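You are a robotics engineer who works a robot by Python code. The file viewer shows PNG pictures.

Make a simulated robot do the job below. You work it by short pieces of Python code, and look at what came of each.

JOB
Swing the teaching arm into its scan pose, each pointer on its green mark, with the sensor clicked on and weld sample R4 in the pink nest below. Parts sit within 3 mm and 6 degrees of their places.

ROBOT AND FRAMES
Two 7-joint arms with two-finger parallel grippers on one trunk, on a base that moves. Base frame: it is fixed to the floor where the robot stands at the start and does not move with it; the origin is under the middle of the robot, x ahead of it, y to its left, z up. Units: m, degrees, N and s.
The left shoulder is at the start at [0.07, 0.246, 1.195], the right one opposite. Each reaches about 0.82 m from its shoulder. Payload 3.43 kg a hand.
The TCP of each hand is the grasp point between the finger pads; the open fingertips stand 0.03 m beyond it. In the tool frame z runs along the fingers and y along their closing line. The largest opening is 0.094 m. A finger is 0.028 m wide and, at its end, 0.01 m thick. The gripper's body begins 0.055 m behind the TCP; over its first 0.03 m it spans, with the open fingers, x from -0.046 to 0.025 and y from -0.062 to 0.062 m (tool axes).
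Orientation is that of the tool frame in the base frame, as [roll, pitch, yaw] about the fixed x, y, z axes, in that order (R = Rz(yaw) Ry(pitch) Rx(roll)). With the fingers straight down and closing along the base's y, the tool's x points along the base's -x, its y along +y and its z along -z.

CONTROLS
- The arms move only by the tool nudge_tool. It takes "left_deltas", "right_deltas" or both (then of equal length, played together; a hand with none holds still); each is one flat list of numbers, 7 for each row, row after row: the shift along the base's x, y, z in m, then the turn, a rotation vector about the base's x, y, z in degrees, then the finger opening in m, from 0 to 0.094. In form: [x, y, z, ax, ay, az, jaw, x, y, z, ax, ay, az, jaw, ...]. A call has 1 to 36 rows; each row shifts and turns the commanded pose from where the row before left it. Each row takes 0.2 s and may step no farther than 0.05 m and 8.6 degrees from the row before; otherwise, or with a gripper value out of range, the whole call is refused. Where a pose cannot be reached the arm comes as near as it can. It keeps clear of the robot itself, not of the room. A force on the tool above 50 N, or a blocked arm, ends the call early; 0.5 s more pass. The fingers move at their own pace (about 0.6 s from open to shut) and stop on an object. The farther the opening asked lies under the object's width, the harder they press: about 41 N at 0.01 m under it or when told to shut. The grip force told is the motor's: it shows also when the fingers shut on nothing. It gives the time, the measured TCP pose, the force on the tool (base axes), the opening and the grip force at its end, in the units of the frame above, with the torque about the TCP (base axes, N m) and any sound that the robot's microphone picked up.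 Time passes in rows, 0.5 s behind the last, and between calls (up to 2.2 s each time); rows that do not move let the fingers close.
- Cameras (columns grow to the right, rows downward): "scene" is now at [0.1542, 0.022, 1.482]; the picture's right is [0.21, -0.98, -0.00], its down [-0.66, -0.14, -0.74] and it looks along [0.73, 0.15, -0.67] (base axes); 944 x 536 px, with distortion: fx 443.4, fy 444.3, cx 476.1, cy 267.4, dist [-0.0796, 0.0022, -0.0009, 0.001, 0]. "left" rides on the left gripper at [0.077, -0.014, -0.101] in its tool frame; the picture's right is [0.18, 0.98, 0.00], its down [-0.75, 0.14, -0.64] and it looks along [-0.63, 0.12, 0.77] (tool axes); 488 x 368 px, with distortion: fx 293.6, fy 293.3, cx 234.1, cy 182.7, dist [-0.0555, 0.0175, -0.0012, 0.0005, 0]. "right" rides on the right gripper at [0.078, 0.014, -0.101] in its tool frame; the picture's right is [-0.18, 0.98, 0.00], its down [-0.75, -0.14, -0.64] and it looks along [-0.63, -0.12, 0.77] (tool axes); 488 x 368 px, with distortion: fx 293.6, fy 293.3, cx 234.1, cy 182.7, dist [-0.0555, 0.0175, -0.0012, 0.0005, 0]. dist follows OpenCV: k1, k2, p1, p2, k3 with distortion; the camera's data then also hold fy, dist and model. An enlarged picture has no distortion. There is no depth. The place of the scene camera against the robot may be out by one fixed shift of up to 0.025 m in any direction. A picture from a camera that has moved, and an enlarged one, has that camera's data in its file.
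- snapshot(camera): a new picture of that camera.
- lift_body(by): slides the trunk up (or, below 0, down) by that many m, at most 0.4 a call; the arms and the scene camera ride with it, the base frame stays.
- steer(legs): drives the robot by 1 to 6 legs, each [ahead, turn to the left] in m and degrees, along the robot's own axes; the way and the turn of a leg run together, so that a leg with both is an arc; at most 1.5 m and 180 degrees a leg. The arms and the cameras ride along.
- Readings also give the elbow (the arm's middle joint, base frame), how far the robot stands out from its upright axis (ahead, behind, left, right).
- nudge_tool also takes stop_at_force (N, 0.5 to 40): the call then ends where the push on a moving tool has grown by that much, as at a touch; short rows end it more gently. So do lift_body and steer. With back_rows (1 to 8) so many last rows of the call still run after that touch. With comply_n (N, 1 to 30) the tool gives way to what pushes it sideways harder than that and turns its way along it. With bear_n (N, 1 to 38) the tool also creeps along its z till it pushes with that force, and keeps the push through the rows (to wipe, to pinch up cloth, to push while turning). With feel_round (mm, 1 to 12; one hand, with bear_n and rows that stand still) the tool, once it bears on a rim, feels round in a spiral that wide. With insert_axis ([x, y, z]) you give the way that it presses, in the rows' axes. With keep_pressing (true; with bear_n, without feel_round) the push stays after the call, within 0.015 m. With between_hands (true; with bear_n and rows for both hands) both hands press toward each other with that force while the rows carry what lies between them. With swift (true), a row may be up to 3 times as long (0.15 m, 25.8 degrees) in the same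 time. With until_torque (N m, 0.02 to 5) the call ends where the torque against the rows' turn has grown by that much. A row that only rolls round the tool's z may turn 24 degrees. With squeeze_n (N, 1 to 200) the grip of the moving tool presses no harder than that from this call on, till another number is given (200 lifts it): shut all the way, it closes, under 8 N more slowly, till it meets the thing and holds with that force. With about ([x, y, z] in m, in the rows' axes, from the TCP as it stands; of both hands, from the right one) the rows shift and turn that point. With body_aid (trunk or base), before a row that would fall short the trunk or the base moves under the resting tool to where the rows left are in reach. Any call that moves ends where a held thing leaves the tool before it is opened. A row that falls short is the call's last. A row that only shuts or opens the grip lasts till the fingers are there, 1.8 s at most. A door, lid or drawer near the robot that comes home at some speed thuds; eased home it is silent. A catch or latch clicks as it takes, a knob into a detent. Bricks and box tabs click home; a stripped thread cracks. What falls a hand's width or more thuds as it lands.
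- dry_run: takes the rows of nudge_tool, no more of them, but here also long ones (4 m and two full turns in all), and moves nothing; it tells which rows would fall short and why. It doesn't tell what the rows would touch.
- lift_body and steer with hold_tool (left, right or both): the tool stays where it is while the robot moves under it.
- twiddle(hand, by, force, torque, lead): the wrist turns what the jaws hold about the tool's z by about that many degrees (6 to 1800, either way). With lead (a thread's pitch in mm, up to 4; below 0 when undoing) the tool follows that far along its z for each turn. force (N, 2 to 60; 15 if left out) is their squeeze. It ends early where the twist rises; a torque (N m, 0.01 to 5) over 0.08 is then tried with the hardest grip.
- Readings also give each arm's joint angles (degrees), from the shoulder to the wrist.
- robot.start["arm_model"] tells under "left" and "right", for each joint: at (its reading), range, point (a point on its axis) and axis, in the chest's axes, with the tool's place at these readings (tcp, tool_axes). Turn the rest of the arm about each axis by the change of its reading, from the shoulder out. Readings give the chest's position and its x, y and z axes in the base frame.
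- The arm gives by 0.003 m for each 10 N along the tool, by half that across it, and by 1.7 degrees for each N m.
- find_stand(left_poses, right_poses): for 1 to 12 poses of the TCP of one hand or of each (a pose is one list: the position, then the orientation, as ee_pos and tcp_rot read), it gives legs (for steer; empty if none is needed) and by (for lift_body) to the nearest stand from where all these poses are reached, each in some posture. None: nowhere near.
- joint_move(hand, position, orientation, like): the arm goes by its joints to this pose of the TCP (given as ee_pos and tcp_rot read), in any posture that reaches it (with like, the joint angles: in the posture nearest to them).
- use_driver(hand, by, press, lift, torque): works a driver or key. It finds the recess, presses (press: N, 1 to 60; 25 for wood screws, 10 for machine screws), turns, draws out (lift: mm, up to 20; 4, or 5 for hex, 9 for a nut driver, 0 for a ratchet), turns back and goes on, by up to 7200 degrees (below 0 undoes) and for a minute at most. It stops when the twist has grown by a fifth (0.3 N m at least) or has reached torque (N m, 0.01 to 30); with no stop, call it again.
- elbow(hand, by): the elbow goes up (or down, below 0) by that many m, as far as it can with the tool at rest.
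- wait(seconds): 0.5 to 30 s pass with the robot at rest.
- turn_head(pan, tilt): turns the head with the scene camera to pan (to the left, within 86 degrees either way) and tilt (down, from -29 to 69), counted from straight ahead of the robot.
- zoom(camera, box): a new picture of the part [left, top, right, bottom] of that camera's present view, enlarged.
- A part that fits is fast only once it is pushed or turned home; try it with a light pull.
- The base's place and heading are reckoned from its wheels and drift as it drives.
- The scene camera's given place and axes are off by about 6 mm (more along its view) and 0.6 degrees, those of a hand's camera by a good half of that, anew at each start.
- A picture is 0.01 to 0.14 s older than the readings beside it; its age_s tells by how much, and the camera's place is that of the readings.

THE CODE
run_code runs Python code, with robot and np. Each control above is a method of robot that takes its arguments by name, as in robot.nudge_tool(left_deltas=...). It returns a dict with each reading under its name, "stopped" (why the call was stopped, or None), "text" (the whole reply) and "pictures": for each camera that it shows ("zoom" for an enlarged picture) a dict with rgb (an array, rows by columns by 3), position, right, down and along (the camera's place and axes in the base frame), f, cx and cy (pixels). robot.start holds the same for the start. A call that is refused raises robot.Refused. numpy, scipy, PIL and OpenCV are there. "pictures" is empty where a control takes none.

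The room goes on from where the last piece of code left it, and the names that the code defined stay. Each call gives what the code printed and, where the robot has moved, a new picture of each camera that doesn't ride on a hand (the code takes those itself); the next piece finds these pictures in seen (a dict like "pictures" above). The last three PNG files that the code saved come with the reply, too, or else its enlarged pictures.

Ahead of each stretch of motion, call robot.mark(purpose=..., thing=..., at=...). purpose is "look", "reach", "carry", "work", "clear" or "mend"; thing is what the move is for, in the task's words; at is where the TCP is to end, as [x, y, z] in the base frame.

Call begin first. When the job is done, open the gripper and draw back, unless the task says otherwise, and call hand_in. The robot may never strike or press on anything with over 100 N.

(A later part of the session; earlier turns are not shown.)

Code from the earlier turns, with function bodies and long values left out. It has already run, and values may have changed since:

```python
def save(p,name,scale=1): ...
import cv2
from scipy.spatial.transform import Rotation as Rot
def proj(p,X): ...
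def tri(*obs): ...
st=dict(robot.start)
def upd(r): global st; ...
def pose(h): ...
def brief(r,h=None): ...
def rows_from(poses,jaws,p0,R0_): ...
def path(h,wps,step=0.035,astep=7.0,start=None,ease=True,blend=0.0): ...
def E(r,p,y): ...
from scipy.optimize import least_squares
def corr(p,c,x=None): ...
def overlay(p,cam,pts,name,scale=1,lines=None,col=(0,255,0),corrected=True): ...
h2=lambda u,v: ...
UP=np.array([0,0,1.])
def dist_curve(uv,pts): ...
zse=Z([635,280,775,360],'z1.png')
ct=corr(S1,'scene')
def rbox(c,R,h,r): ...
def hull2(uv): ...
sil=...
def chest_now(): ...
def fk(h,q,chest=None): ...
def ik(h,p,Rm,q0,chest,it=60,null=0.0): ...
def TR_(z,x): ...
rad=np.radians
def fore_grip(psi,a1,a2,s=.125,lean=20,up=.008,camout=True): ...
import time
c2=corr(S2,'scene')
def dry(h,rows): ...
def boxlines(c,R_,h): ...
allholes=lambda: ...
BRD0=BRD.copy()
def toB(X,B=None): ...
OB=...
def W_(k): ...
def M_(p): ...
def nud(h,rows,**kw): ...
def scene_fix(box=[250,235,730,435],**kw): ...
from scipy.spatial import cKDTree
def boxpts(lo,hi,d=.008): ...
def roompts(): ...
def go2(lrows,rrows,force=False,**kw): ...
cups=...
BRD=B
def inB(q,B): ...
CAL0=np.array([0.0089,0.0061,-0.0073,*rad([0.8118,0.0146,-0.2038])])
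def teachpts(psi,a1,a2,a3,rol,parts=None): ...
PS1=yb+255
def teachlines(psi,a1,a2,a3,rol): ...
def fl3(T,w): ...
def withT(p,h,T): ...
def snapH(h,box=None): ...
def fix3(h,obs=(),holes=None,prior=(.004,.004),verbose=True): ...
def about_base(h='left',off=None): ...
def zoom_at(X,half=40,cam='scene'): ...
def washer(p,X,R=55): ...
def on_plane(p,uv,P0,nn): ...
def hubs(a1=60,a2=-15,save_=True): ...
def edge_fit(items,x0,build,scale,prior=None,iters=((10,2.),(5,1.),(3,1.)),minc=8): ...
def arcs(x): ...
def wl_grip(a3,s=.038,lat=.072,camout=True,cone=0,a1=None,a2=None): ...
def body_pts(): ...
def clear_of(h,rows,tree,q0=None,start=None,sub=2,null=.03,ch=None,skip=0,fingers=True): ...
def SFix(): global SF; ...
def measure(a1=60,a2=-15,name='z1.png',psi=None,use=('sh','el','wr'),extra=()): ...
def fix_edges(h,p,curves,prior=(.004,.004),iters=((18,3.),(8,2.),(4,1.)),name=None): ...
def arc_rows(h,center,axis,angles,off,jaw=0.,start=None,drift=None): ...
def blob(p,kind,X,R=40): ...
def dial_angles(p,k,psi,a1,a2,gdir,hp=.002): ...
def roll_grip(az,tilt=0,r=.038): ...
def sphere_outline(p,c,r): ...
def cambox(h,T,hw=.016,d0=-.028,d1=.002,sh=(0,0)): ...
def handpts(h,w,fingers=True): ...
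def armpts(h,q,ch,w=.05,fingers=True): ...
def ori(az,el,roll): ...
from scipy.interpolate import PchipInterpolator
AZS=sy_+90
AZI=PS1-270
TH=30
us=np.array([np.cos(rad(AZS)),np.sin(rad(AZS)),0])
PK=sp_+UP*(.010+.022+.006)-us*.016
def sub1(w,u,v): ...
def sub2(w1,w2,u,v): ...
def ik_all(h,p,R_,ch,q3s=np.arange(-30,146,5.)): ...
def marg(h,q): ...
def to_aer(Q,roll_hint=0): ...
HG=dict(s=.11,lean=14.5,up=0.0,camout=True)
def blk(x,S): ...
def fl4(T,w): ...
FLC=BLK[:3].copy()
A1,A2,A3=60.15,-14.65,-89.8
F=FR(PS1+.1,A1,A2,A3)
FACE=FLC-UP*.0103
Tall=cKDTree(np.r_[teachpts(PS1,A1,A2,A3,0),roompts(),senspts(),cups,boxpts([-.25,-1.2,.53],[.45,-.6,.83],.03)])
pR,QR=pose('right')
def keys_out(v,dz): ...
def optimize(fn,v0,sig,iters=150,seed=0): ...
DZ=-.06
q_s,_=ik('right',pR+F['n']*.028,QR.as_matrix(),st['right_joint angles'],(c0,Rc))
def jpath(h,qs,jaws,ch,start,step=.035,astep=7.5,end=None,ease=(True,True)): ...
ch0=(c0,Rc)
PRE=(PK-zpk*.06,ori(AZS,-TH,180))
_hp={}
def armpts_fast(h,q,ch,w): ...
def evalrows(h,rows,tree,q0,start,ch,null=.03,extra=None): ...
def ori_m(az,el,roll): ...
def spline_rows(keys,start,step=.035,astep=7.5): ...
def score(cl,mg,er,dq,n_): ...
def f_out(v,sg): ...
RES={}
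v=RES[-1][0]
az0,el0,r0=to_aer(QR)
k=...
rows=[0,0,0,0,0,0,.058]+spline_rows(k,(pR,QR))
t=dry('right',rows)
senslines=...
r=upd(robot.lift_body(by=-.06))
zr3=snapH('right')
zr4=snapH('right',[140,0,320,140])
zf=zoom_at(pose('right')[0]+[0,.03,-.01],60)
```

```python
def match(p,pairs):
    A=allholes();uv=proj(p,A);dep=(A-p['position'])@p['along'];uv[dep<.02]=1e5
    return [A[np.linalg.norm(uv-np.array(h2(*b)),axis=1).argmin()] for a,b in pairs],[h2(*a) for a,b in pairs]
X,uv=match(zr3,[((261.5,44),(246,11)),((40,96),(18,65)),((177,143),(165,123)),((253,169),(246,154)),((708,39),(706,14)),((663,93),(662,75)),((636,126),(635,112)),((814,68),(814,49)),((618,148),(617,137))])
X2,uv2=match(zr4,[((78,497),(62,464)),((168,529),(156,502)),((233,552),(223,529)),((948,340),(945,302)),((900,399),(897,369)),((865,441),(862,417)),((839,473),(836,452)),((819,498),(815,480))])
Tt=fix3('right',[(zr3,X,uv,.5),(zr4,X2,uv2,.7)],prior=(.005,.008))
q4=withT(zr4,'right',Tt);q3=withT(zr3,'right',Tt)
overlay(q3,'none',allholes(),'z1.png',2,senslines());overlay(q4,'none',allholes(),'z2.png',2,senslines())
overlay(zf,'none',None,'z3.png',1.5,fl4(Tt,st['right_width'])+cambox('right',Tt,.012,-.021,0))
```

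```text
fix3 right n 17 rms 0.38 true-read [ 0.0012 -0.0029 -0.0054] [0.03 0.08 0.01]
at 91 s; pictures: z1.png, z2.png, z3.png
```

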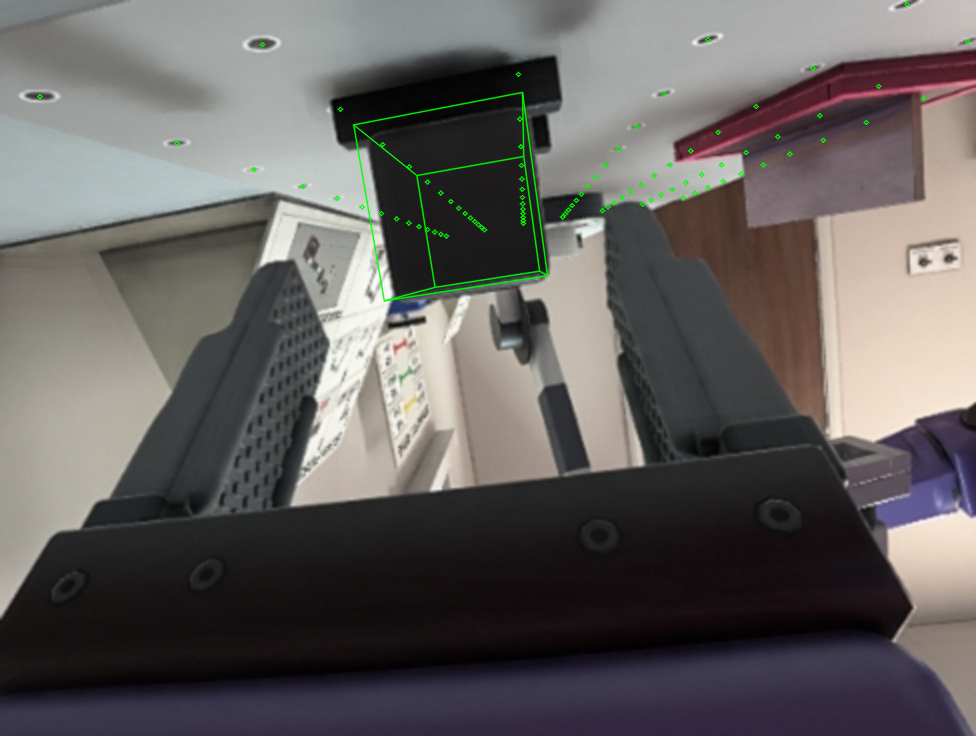

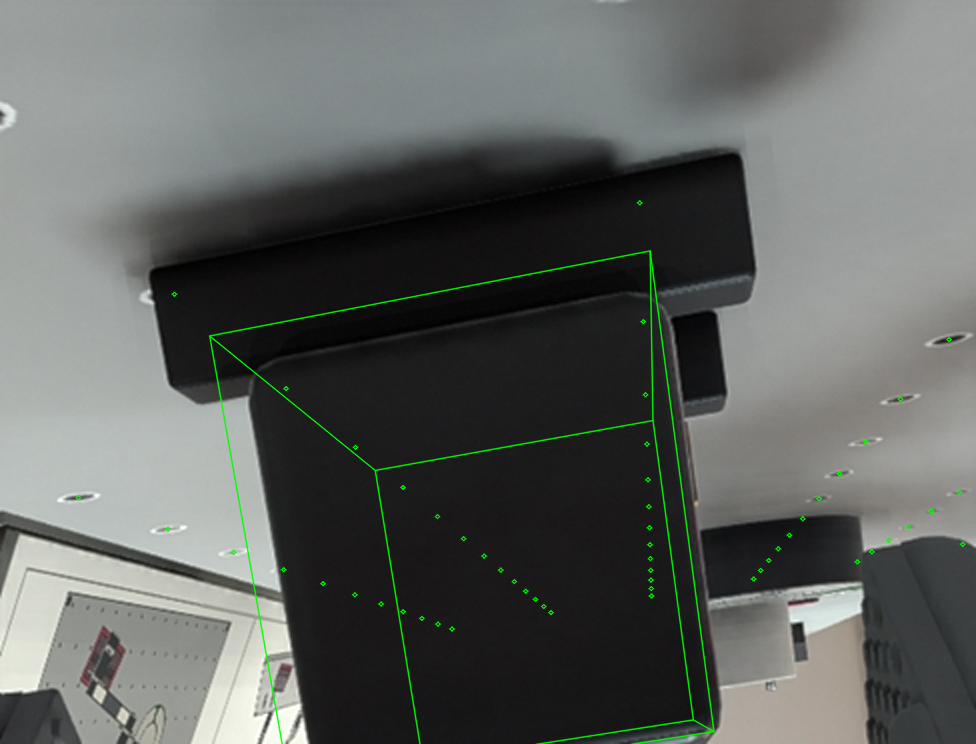

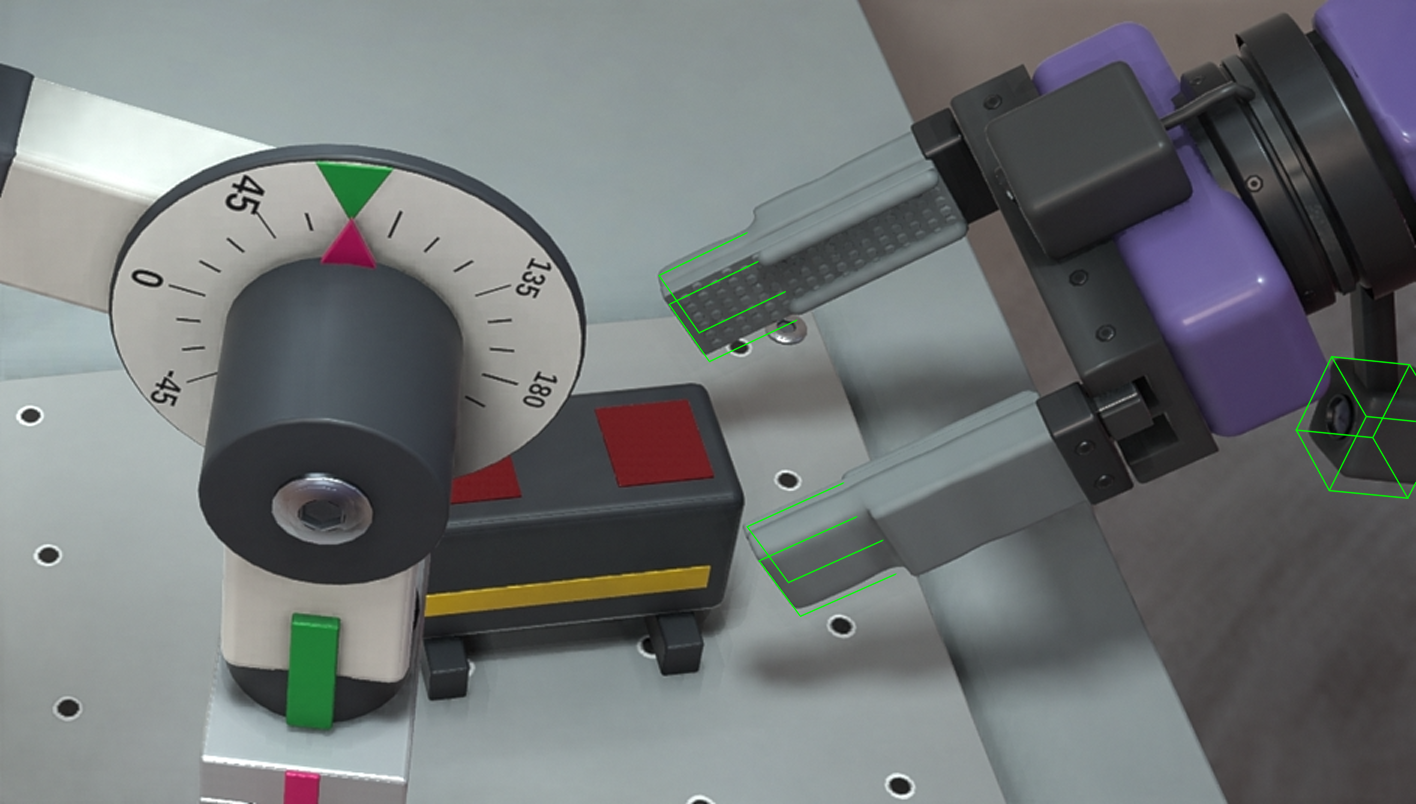

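```python
ceB=inB(corr(zse,'scene',CAL0),BRD0);q4B=inB(q4,BRD);q3B=inB(q3,BRD);zfB=inB(zf,BRD)
p4=np.array([h2(*a) for a in[(300,350),(450,324),(600,296),(256,430),(275,550),(300,700),(677,340),(700,560),(718,700)]]);p3=np.array([h2(*a) for a in[(420,299),(480,291),(530,285)]])
pf=(np.array([(620,391),(680,385),(720,425),(735,465),(738,540),(728,585),(560,623),(640,614)])+.5)/1.5-.5
def sensB(x): return rbox(np.array([x[0],x[1],x[7]+x[5]]),E(0,0,x[2]),x[3:6],x[6])
def f(x):
    S=sensB(x);return np.r_[dist_curve(hull2(proj(ceB,S)),sil),dist_curve(hull2(proj(q4B,S)),p4),dist_curve(hull2(proj(q3B,S)),p3),dist_curve(hull2(proj(zfB,S)),pf)]
s=least_squares(f,[*OB['sens'][0][:2],0.1,.02,.043,.021,.004,.012],x_scale=[.01,.01,10,.01,.01,.01,.01,.01],loss='soft_l1');xs2=s.x
print(xs2,s.fun.round(1),OB['sens'])
OB['sens']=(np.array([xs2[0],xs2[1],0]),xs2[2]);sp_,sy_=W_('sens');SH=xs2[3:6];SC=sp_+UP*(xs2[7]+xs2[5]);print(SC,sy_)
senslines=lambda:boxlines(SC,E(0,0,sy_),SH)
for uv in[(740,152),(753,270),(150,270),(168,383)]: print(uv,toB(on_plane(q4,h2(*uv),sp_-us*.035,us)))
print('table z',[tri((ct,*a_),(c2,*b_))[0][2] for a_,b_ in[((718,232),(311,25))]])
```

```text
[ 0.2197 -0.5753  0.1195  0.0207  0.0429  0.0218  0.0036  0.0119] [-0.6 -0.2 -0.1  0.  -0.1  0.3  0.4 -0.4 -0.7 -0.7 -0.9  1.   0.1 -0.1
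 -0.3  0.5  1.1  0.2 -0.3  0.4 -0.8  0.5  0.7  0.8 -0.2 -0.8 -2.3  0.7
  0.9  0.5 -0.1 -0.9  1.   1.  -0.2 -0.7 -0.9 -0.6 -0.1  0.2] (array([ 0.2212, -0.5762,  0.    ]), np.float64(0.1131600753526616))
[ 0.7345 -0.2671  0.903 ] 7.5452963755674745
(740, 152) [ 0.1903 -0.6104  0.0004]
(753, 270) [ 0.1904 -0.6104  0.0111]
(150, 270) [ 0.2493 -0.6103  0.0004]
(168, 383) [ 0.2495 -0.6103  0.0113]
table z [np.float64(0.871419233388578)]
at 91 s; pictures: none, as the robot has not moved
```

```python
AZS=sy_+90;us=np.array([np.cos(rad(AZS)),np.sin(rad(AZS)),0]);PK=SC+UP*.006-us*.016;offR=np.array([.001,-.0015,-.003])
rr=path('right',[(PK-offR,ori(AZS,-TH,180),.066)],step=.018)
hp_,hq_=fore_grip(PS1+.1,A1,A2,**HG)
lr=path('left',[(hp_-[.001,0,0],hq_,.05)],step=.016)
def senspts(): return np.r_[SC+E(0,0,sy_).apply(boxpts(-SH,SH,.004)),sp_+E(0,0,sy_).apply(np.r_[boxpts([-.03,-.035,0],[.03,-.025,.012],.004),boxpts([-.03,.025,0],[.03,.035,.012],.004)])]
clear_of('right',rr,cKDTree(np.r_[senspts(),roompts()]));clear_of('left',lr,cKDTree(teachpts(PS1,A1,A2,A3,0)))
r=go2(lr,rr);print(PK-offR,hp_)
SF=scene_fix([115,240,660,500])
zr3=snapH('right');overlay(zr3,'none',allholes(),'z1.png',2,senslines())
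zl3=snapH('left');overlay(zl3,'none',allholes(),'z2.png',2,teachlines(PS1,A1,A2,A3,0)+fl4(pose('left'),st['left_width']))
zf=zoom_at(pose('right')[0]+[0,-.03,0],60);overlay(zf,'none',None,'z3.png',1.5,fl4(pose('right'),st['right_width']))
```

```text
clear mm [14, 12, 11, 10, 10] margin 35 err 0.0 q [ 86  21  52  41  29 -85 -87]
 clear mm [15, 15, 12, 12, 11] margin 20 err 0.0 q [ 96  22 105  86  43 137 -83]
stopped: None t 92.3
left pos [0.6164, -0.1151, 1.138] rot [179.8, 0.2, -97.8] F [0.2, -0.6, 0.3] T [0.03, -0.01, -0.04] w 0.0503 g 0.0 q [95.7, 21.5, 105.9, 85.7, 40.7, 139.4, -85.2] elb [0.4621, 0.1621, 1.2218]
right pos [0.7349, -0.282, 0.9114] rot [179.5, 60.2, -82.8] F [0.6, 0.1, 0.1] T [-0.01, 0.0, 0.0] w 0.066 g 0.0 q [86.0, 20.9, 52.1, 41.1, 29.2, -85.3, -87.0] elb [0.4539, -0.4933, 1.1508]
[ 0.7356 -0.2814  0.912 ] [ 0.618  -0.1167  1.1369]
scene fix n 67 rms 0.06 [ 0.0015 -0.0017  0.0021] [-0.02 -0.01  0.  ]
at 92 s; pictures: scene, z1.png, z2.png, z3.png
```

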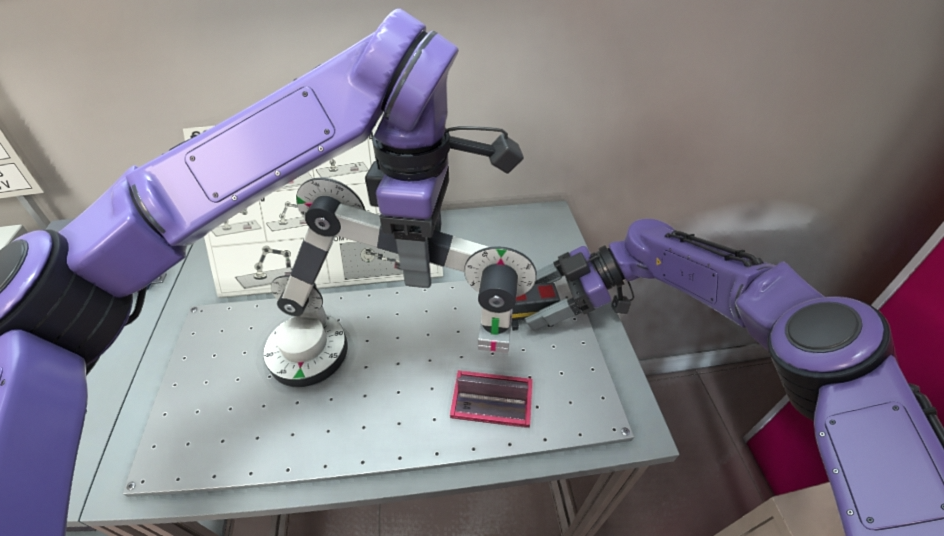

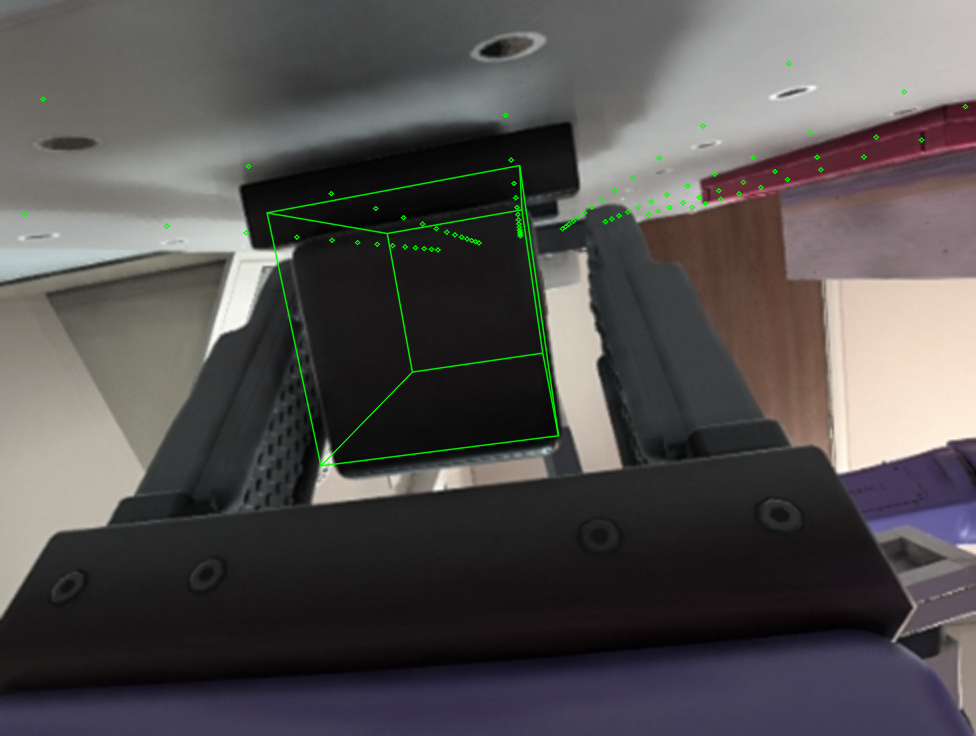

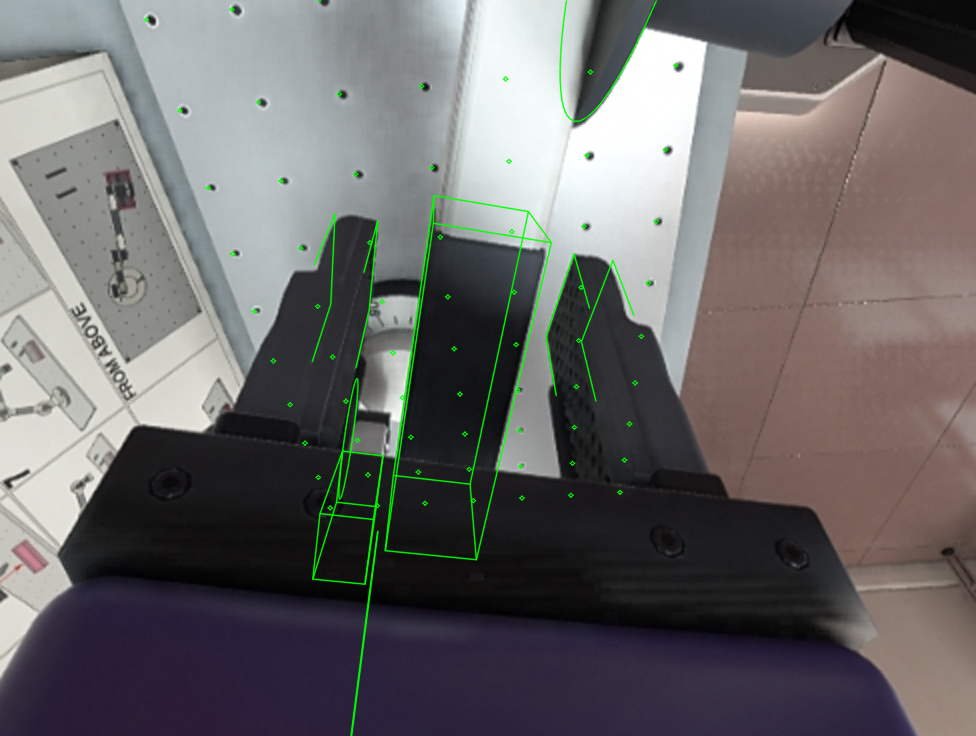

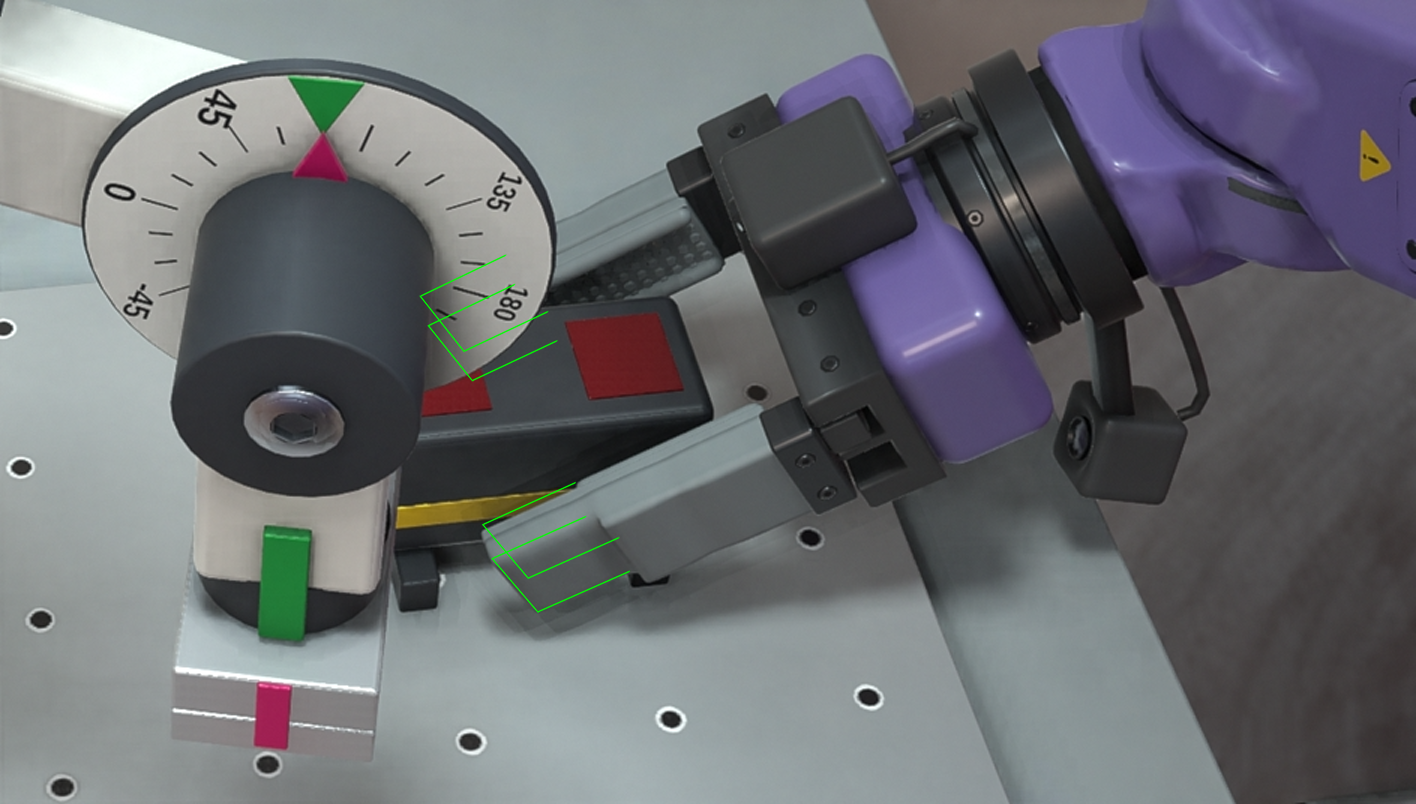

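```python
robot.mark(purpose='reach',thing='sensor',at=list(PK))
r=go2([.0014,-.0002,0,0,0,0,.04, 0,0,0,0,0,0,0],[.0004,0,0,0,0,0,.056, 0,0,0,0,0,0,0])
SF=scene_fix([115,240,660,500]);x,pics=measure(A1,A2,use=('el','wr'));print(dial_angles(pics['wr'],2,x[0],x[1],x[2],90))
zrG=snapH('right');TG=pose('right');save(zrG,'z2.png',2)
print('sensor in tool',TG[1].inv().apply(SC-TG[0]-offR))
```

```text
stopped: None t 93.5
left pos [0.6172, -0.1164, 1.1381] rot [179.9, 0.3, -97.5] F [-0.3, 0.5, -0.2] T [0.06, 0.02, 0.09] w 0.0252 g 41.4 q [95.7, 21.3, 105.8, 85.3, 40.7, 139.2, -85.2] elb [0.4621, 0.1621, 1.2218]
right pos [0.7359, -0.2815, 0.9114] rot [179.3, 60.3, -83.0] F [-0.6, -0.2, 0.4] T [0.07, -0.01, 0.04] w 0.0458 g 40.8 q [85.8, 20.6, 52.2, 40.4, 29.4, -85.8, -86.8] elb [0.4568, -0.4885, 1.1479]
scene fix n 68 rms 0.07 [ 0.0015 -0.0017  0.0022] [-0.02 -0.02 -0.  ]
psi 0.78 a1 60.01 a2 -16.42 rel -76.43 med res 0.46
[(np.float64(89.19), np.float64(0.0292), np.float64(0.0413)), (np.float64(88.71), np.float64(0.0203), np.float64(0.0303))]
sensor in tool [-0.0033  0.0002  0.0167]
at 94 s; pictures: scene, z1.png, z2.png
```

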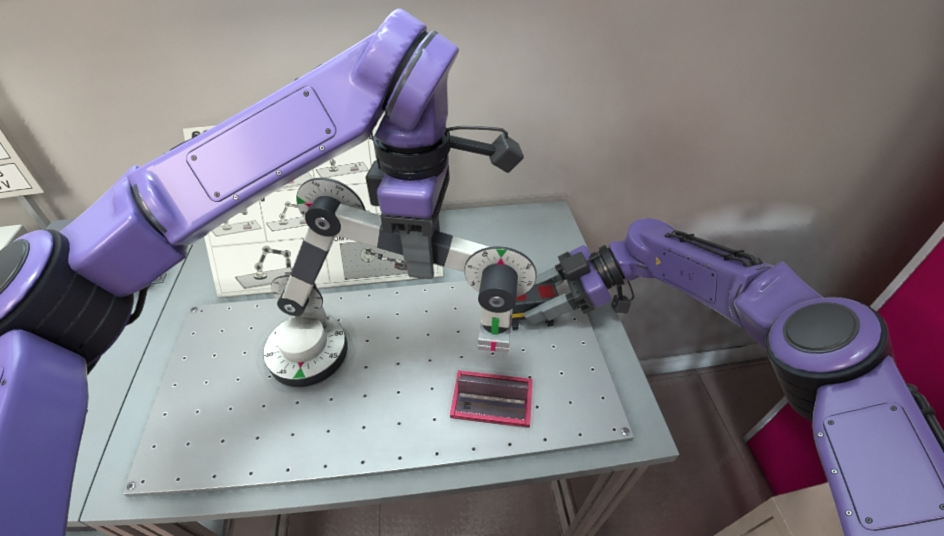

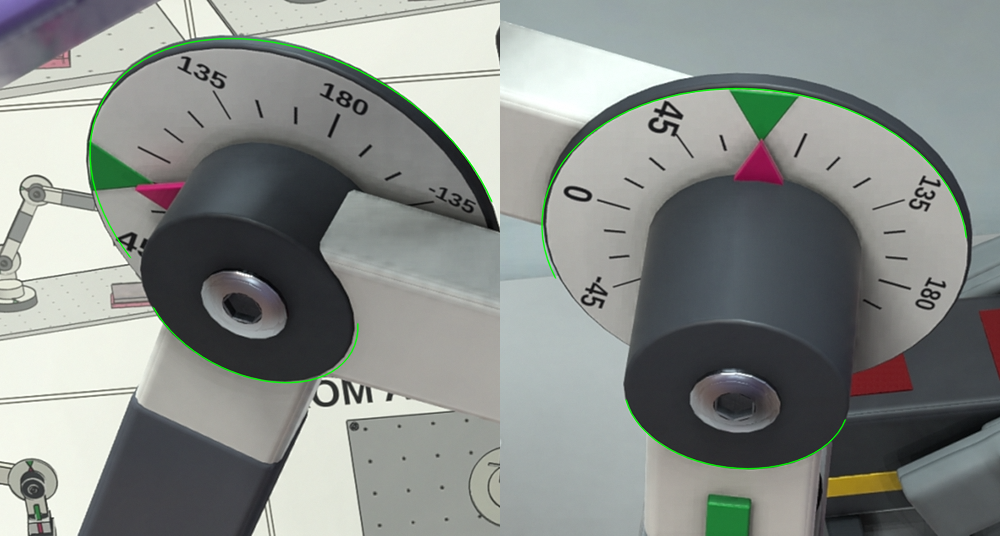

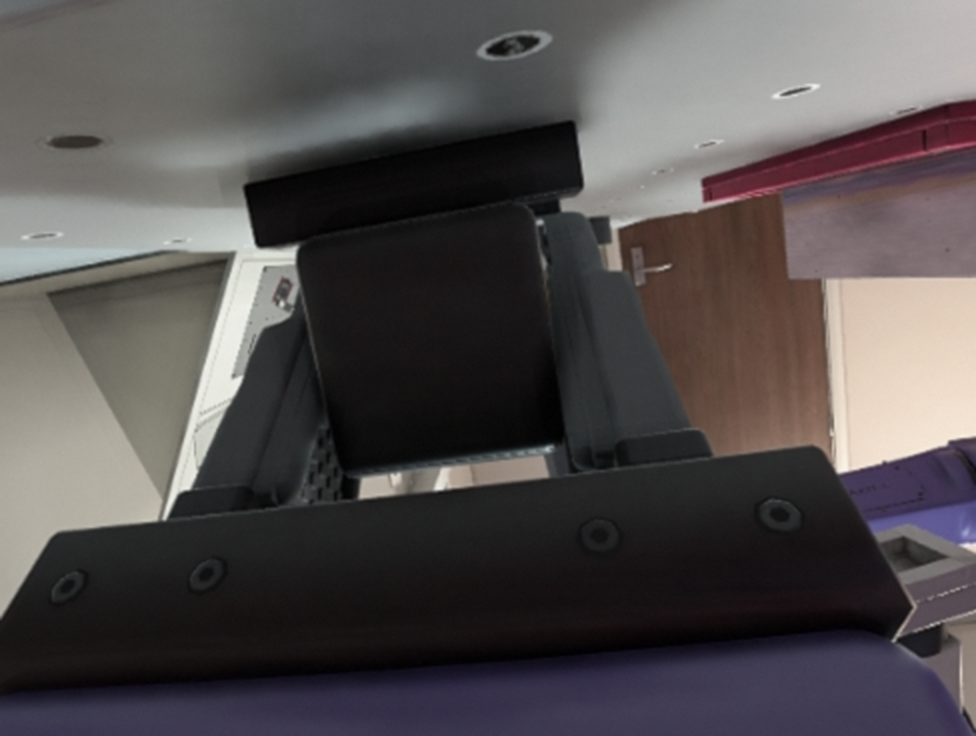

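```python
S_c=TG[1].inv().apply(SC-TG[0]-offR);S_R=TG[1].inv()*TR_(-UP,us)   # sensor frame: z = plug, x = long axis (away from the hand)
Sdim=np.array([.043,.021,.022])
def sens_tool(): return S_c+S_R.apply(np.r_[boxpts(-Sdim,Sdim,.007),boxpts([-.015,-.009,.022],[.015,.009,.033],.005)])
def tool_for(center,Rs): 
    Q=Rs*S_R.inv();return center-Q.apply(S_c),Q
RS_T=TR_(UP,-F['n']);GAP=.018
pI,QI=tool_for(FACE-UP*(.022+GAP),RS_T);print(pI,to_aer(QI))
ch1=chest_now();pR,QR=pose('right');aI=to_aer(QI);a0=to_aer(QR,-180);print(a0)
rails=sp_+E(0,0,sy_).apply(np.r_[boxpts([-.03,-.035,0],[.03,-.025,.012],.004),boxpts([-.03,.025,0],[.03,.035,.012],.004)])
Tn=cKDTree(np.r_[teachpts(PS1,A1,A2,A3,0),roompts(),cups,rails,boxpts([-.25,-1.2,.53],[.45,-.6,.83],.03),armpts('left',st['left_joint angles'],ch1,.025)])
EX=sens_tool()
def keys_flip(v):
    return [(pR,*a0,0),(pR+[-.002,-.004,.028],*a0,0),(v[0:3],AZI+v[3],v[4],-v[5],0),(v[6:9],AZI+v[9],v[10],-v[11],0),(pI+v[12:15],aI[0]+v[15],aI[1]+v[16],aI[2]-v[17],0),(pI,*aI,0)]
def f_flip(v):
    rows=spline_rows(keys_flip(v),(pR,QR));r2=np.reshape(rows,(-1,7)).copy();r2[:,6]=.046
    o=evalrows('right',r2.ravel(),Tn,st['right_joint angles'],(pR,QR),ch1,extra=EX);cl=o[0].copy();cl[:2]+=.02;cl[-4:]=np.where(cl[-4:]>.006,cl[-4:]+.015,cl[-4:])
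    return min(cl.min(),.022)/.022*1.5+min(o[1].min(),15)/15-o[2].max()*100-max(0,o[3].max()-20)/40-len(cl)*.04-.3*np.linalg.norm(r2[:,:3],axis=1).sum(),o,rows
t0=time.time();vf,best=optimize(f_flip,[.66,-.30,.99,88,0,135,.56,-.27,1.0,45,22,65,-.02,-.03,0,12,0,15],[.02,.02,.015,8,8,12]*2+[.012,.012,.004,5,4,6],450)
o=best[1];print(round(time.time()-t0),vf.round(3),best[0]);print(len(o[0]),(o[0]*1000).astype(int),o[1].round(),o[2].max(),o[3].round(),o[4].round())
rowsF=best[2];print(dry('right',rowsF));print((pR+np.cumsum(np.reshape(rowsF,(-1,7))[:,:3],0))[::2].round(3))
```

```text
[ 0.5589 -0.1963  0.9872] (np.float64(-7.734795075363825), np.float64(29.69756104028449), np.float64(0.3992565556333716))
(np.float64(97.8058522606577), np.float64(-29.697561040284516), np.float64(-179.60074344436669))
47 [  0.614  -0.308   1.009  98.364  -5.159 142.162   0.546  -0.289   1.006
  26.77   32.919  30.354  -0.008  -0.018  -0.011   5.478   1.824   5.321] 1.2741842127693268
28 [13 39 50 50 50 40 30 24 23 22 23 25 26 28 29 31 32 28 26 27 30 32 33 24
 15 14 12  7] [42. 51. 58. 63. 64. 58. 54. 51. 48. 46. 43. 40. 38. 35. 33. 31. 29. 27.
 26. 24. 24. 23. 23. 24. 27. 33. 31. 30.] 5.558993010215804e-07 [ 3. 11. 11.  8.  7.  6.  5.  3.  3.  3.  4.  4.  5.  5.  6.  6.  7.  7.
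  7.  6.  6.  6.  5.  5.  7. 10.  9.  4.] [  35.   23.   91.  104.  134. -115.  -45.]
every row is in reach
[[ 0.735 -0.284  0.929]
 [ 0.699 -0.296  0.977]
 [ 0.658 -0.303  0.997]
 [ 0.624 -0.308  1.007]
 [ 0.606 -0.308  1.009]
 [ 0.593 -0.308  1.009]
 [ 0.582 -0.307  1.009]
 [ 0.571 -0.306  1.009]
 [ 0.562 -0.304  1.008]
 [ 0.555 -0.301  1.008]
 [ 0.549 -0.297  1.007]
 [ 0.547 -0.291  1.006]
 [ 0.547 -0.266  0.994]
 [ 0.553 -0.208  0.978]]
at 94 s; pictures: scene
```

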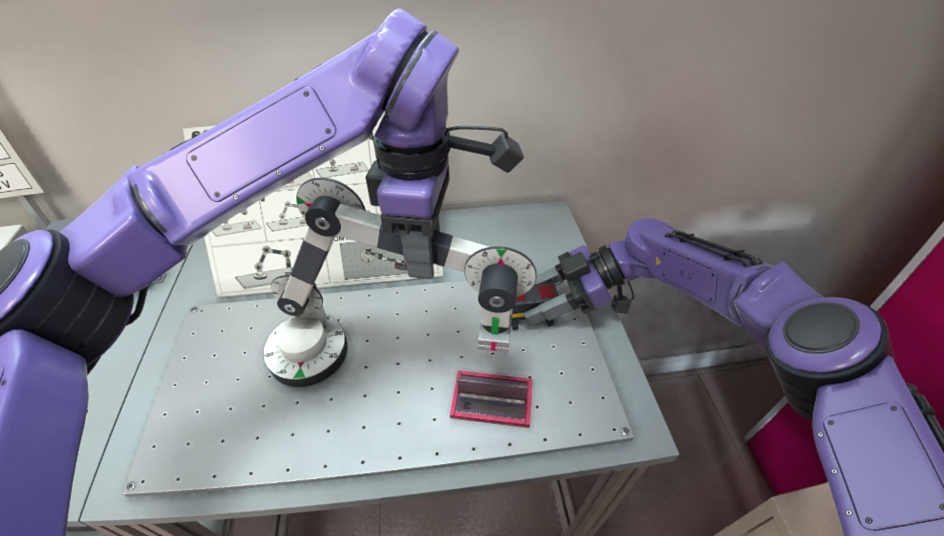

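```python
v=vf
k=[(pR,*a0,0),(pR+[-.002,-.004,.03],*a0,0),(v[0:3],AZI+v[3],v[4],-v[5],0),(v[6:9],AZI+v[9],v[10],-v[11],0),(pI+F['e']*.056+UP*.002,aI[0]+3,aI[1],aI[2],0)]
rows=spline_rows(k,(pR,QR),step=.03,astep=7);r2=np.reshape(rows,(-1,7)).copy();r2[:,6]=.046
o=evalrows('right',r2.ravel(),Tn,st['right_joint angles'],(pR,QR),ch1,extra=EX);print(len(o[0]),(o[0]*1000).astype(int),o[1].round().min(),o[4].round())
t=dry('right',rows);print(t)
if 'short' not in t and o[0][2:].min()>.012 and o[1].min()>8:
    robot.mark(purpose='carry',thing='sensor',at=list(pI+UP*GAP))
    r=nud('right',rows);print(k[-1][0])
    SF=scene_fix([115,240,660,500])
    zr3=snapH('right');save(zr3,'z1.png',2);zr4=snapH('right',[90,60,330,250]);save(zr4,'z2.png',2)
    zf=zoom_at(FACE+F['e']*.03-UP*.01,50);save(zf,'z3.png',1.5)
```

```text
30 [11 34 50 50 50 48 35 27 24 22 22 23 24 26 27 29 30 31 29 27 26 28 31 32
 33 23 14 13 20 20] 23.0 [  36.   36.   89.  113.  134. -114.  -41.]
every row is in reach
stopped: None t 100.1
right pos [0.5511, -0.2532, 0.9866] rot [-0.1, -60.2, 175.4] F [0.8, 0.3, -2.1] T [0.01, 0.01, -0.01] w 0.0458 g 40.6 q [38.2, 36.4, 87.2, 113.4, 136.5, -115.7, -40.3] elb [0.3305, -0.5577, 0.9826]
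[ 0.5516 -0.2518  0.9892]
scene fix n 63 rms 0.06 [ 0.0015 -0.0018  0.0022] [-0.02 -0.02  0.  ]
at 100 s; pictures: scene, z1.png, z2.png, z3.png
```

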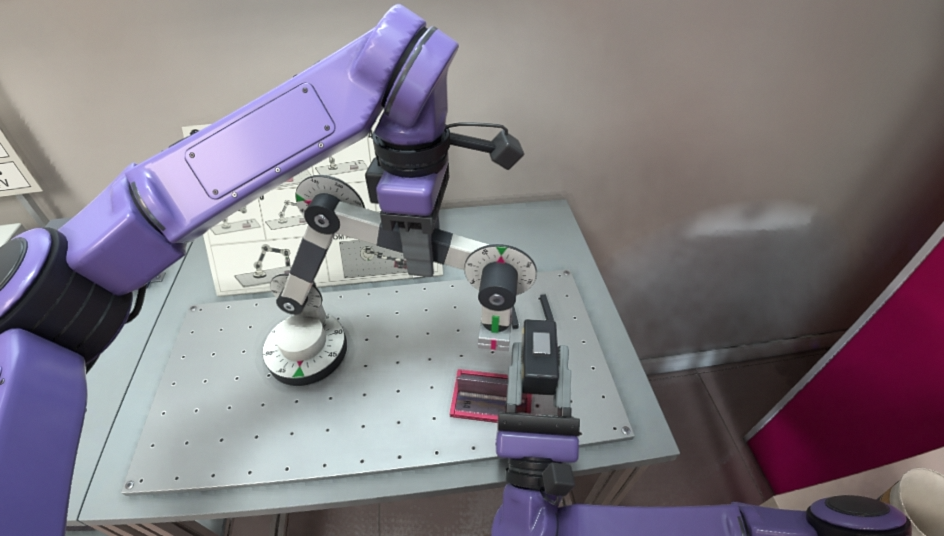

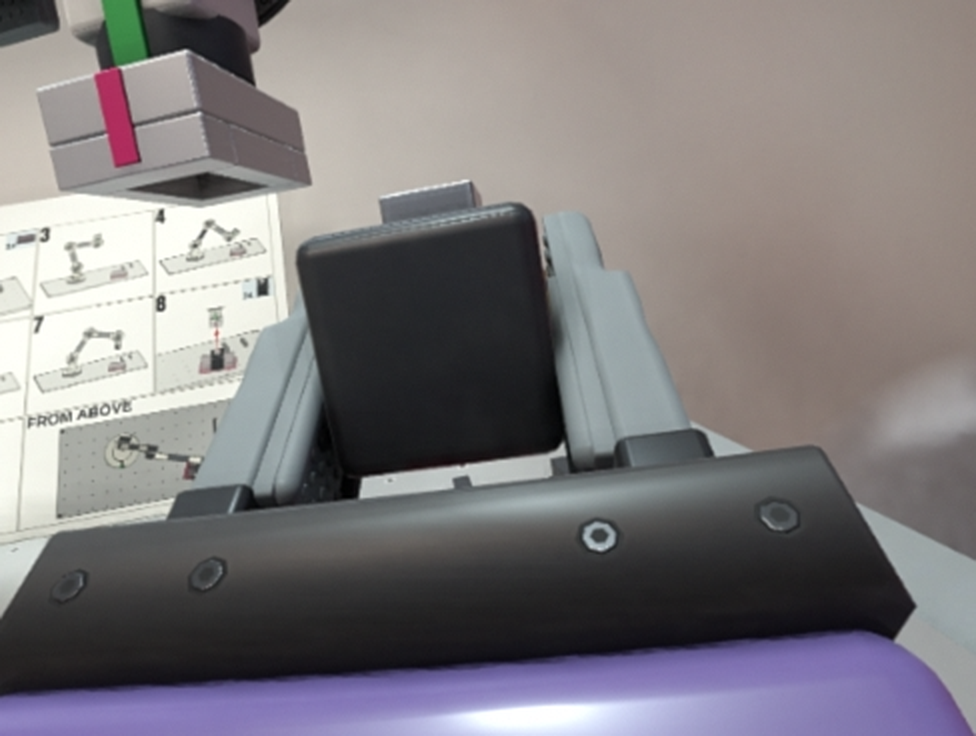

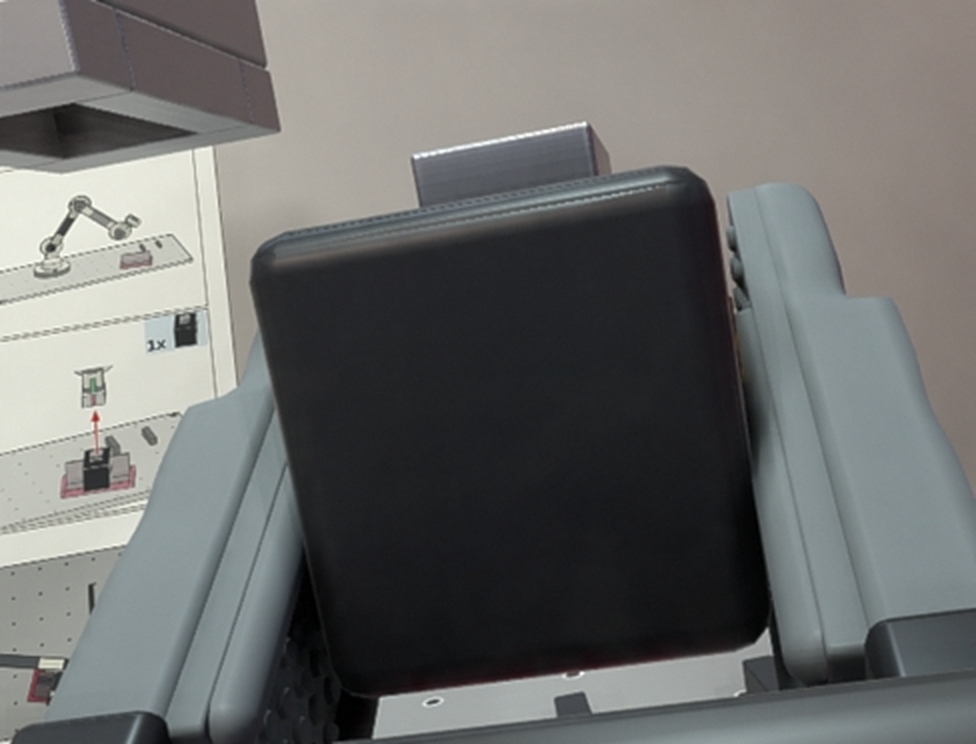

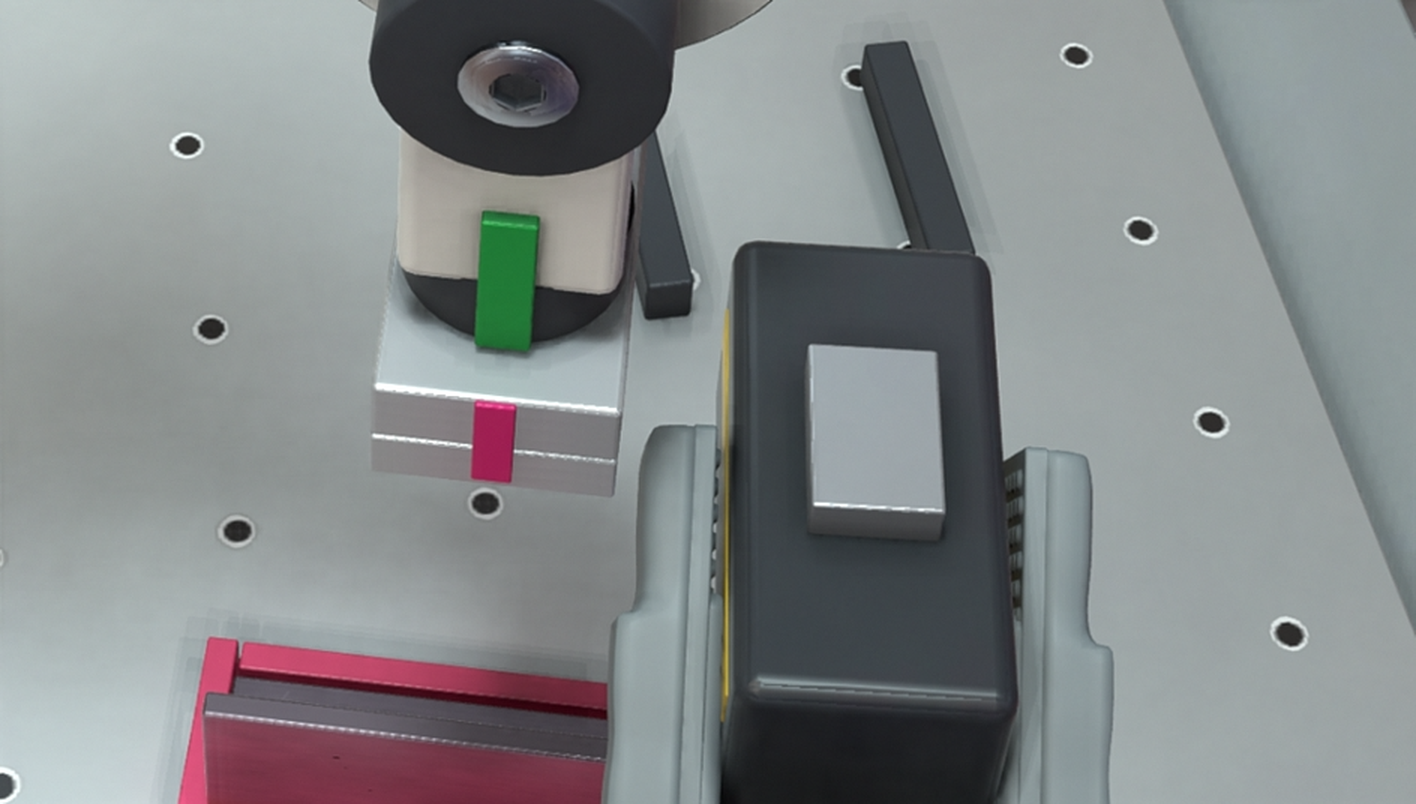

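```python
za=snapH('right',[10,15,165,115]);save(za,'z1.png',2)
zp=snapH('right',[140,70,280,150]);save(zp,'z2.png',2)
zg=zoom_at(FACE+F['e']*.03-UP*.005,38);save(zg,'z3.png',1.5)
```

```text
at 100 s; pictures: z1.png, z2.png, z3.png
```

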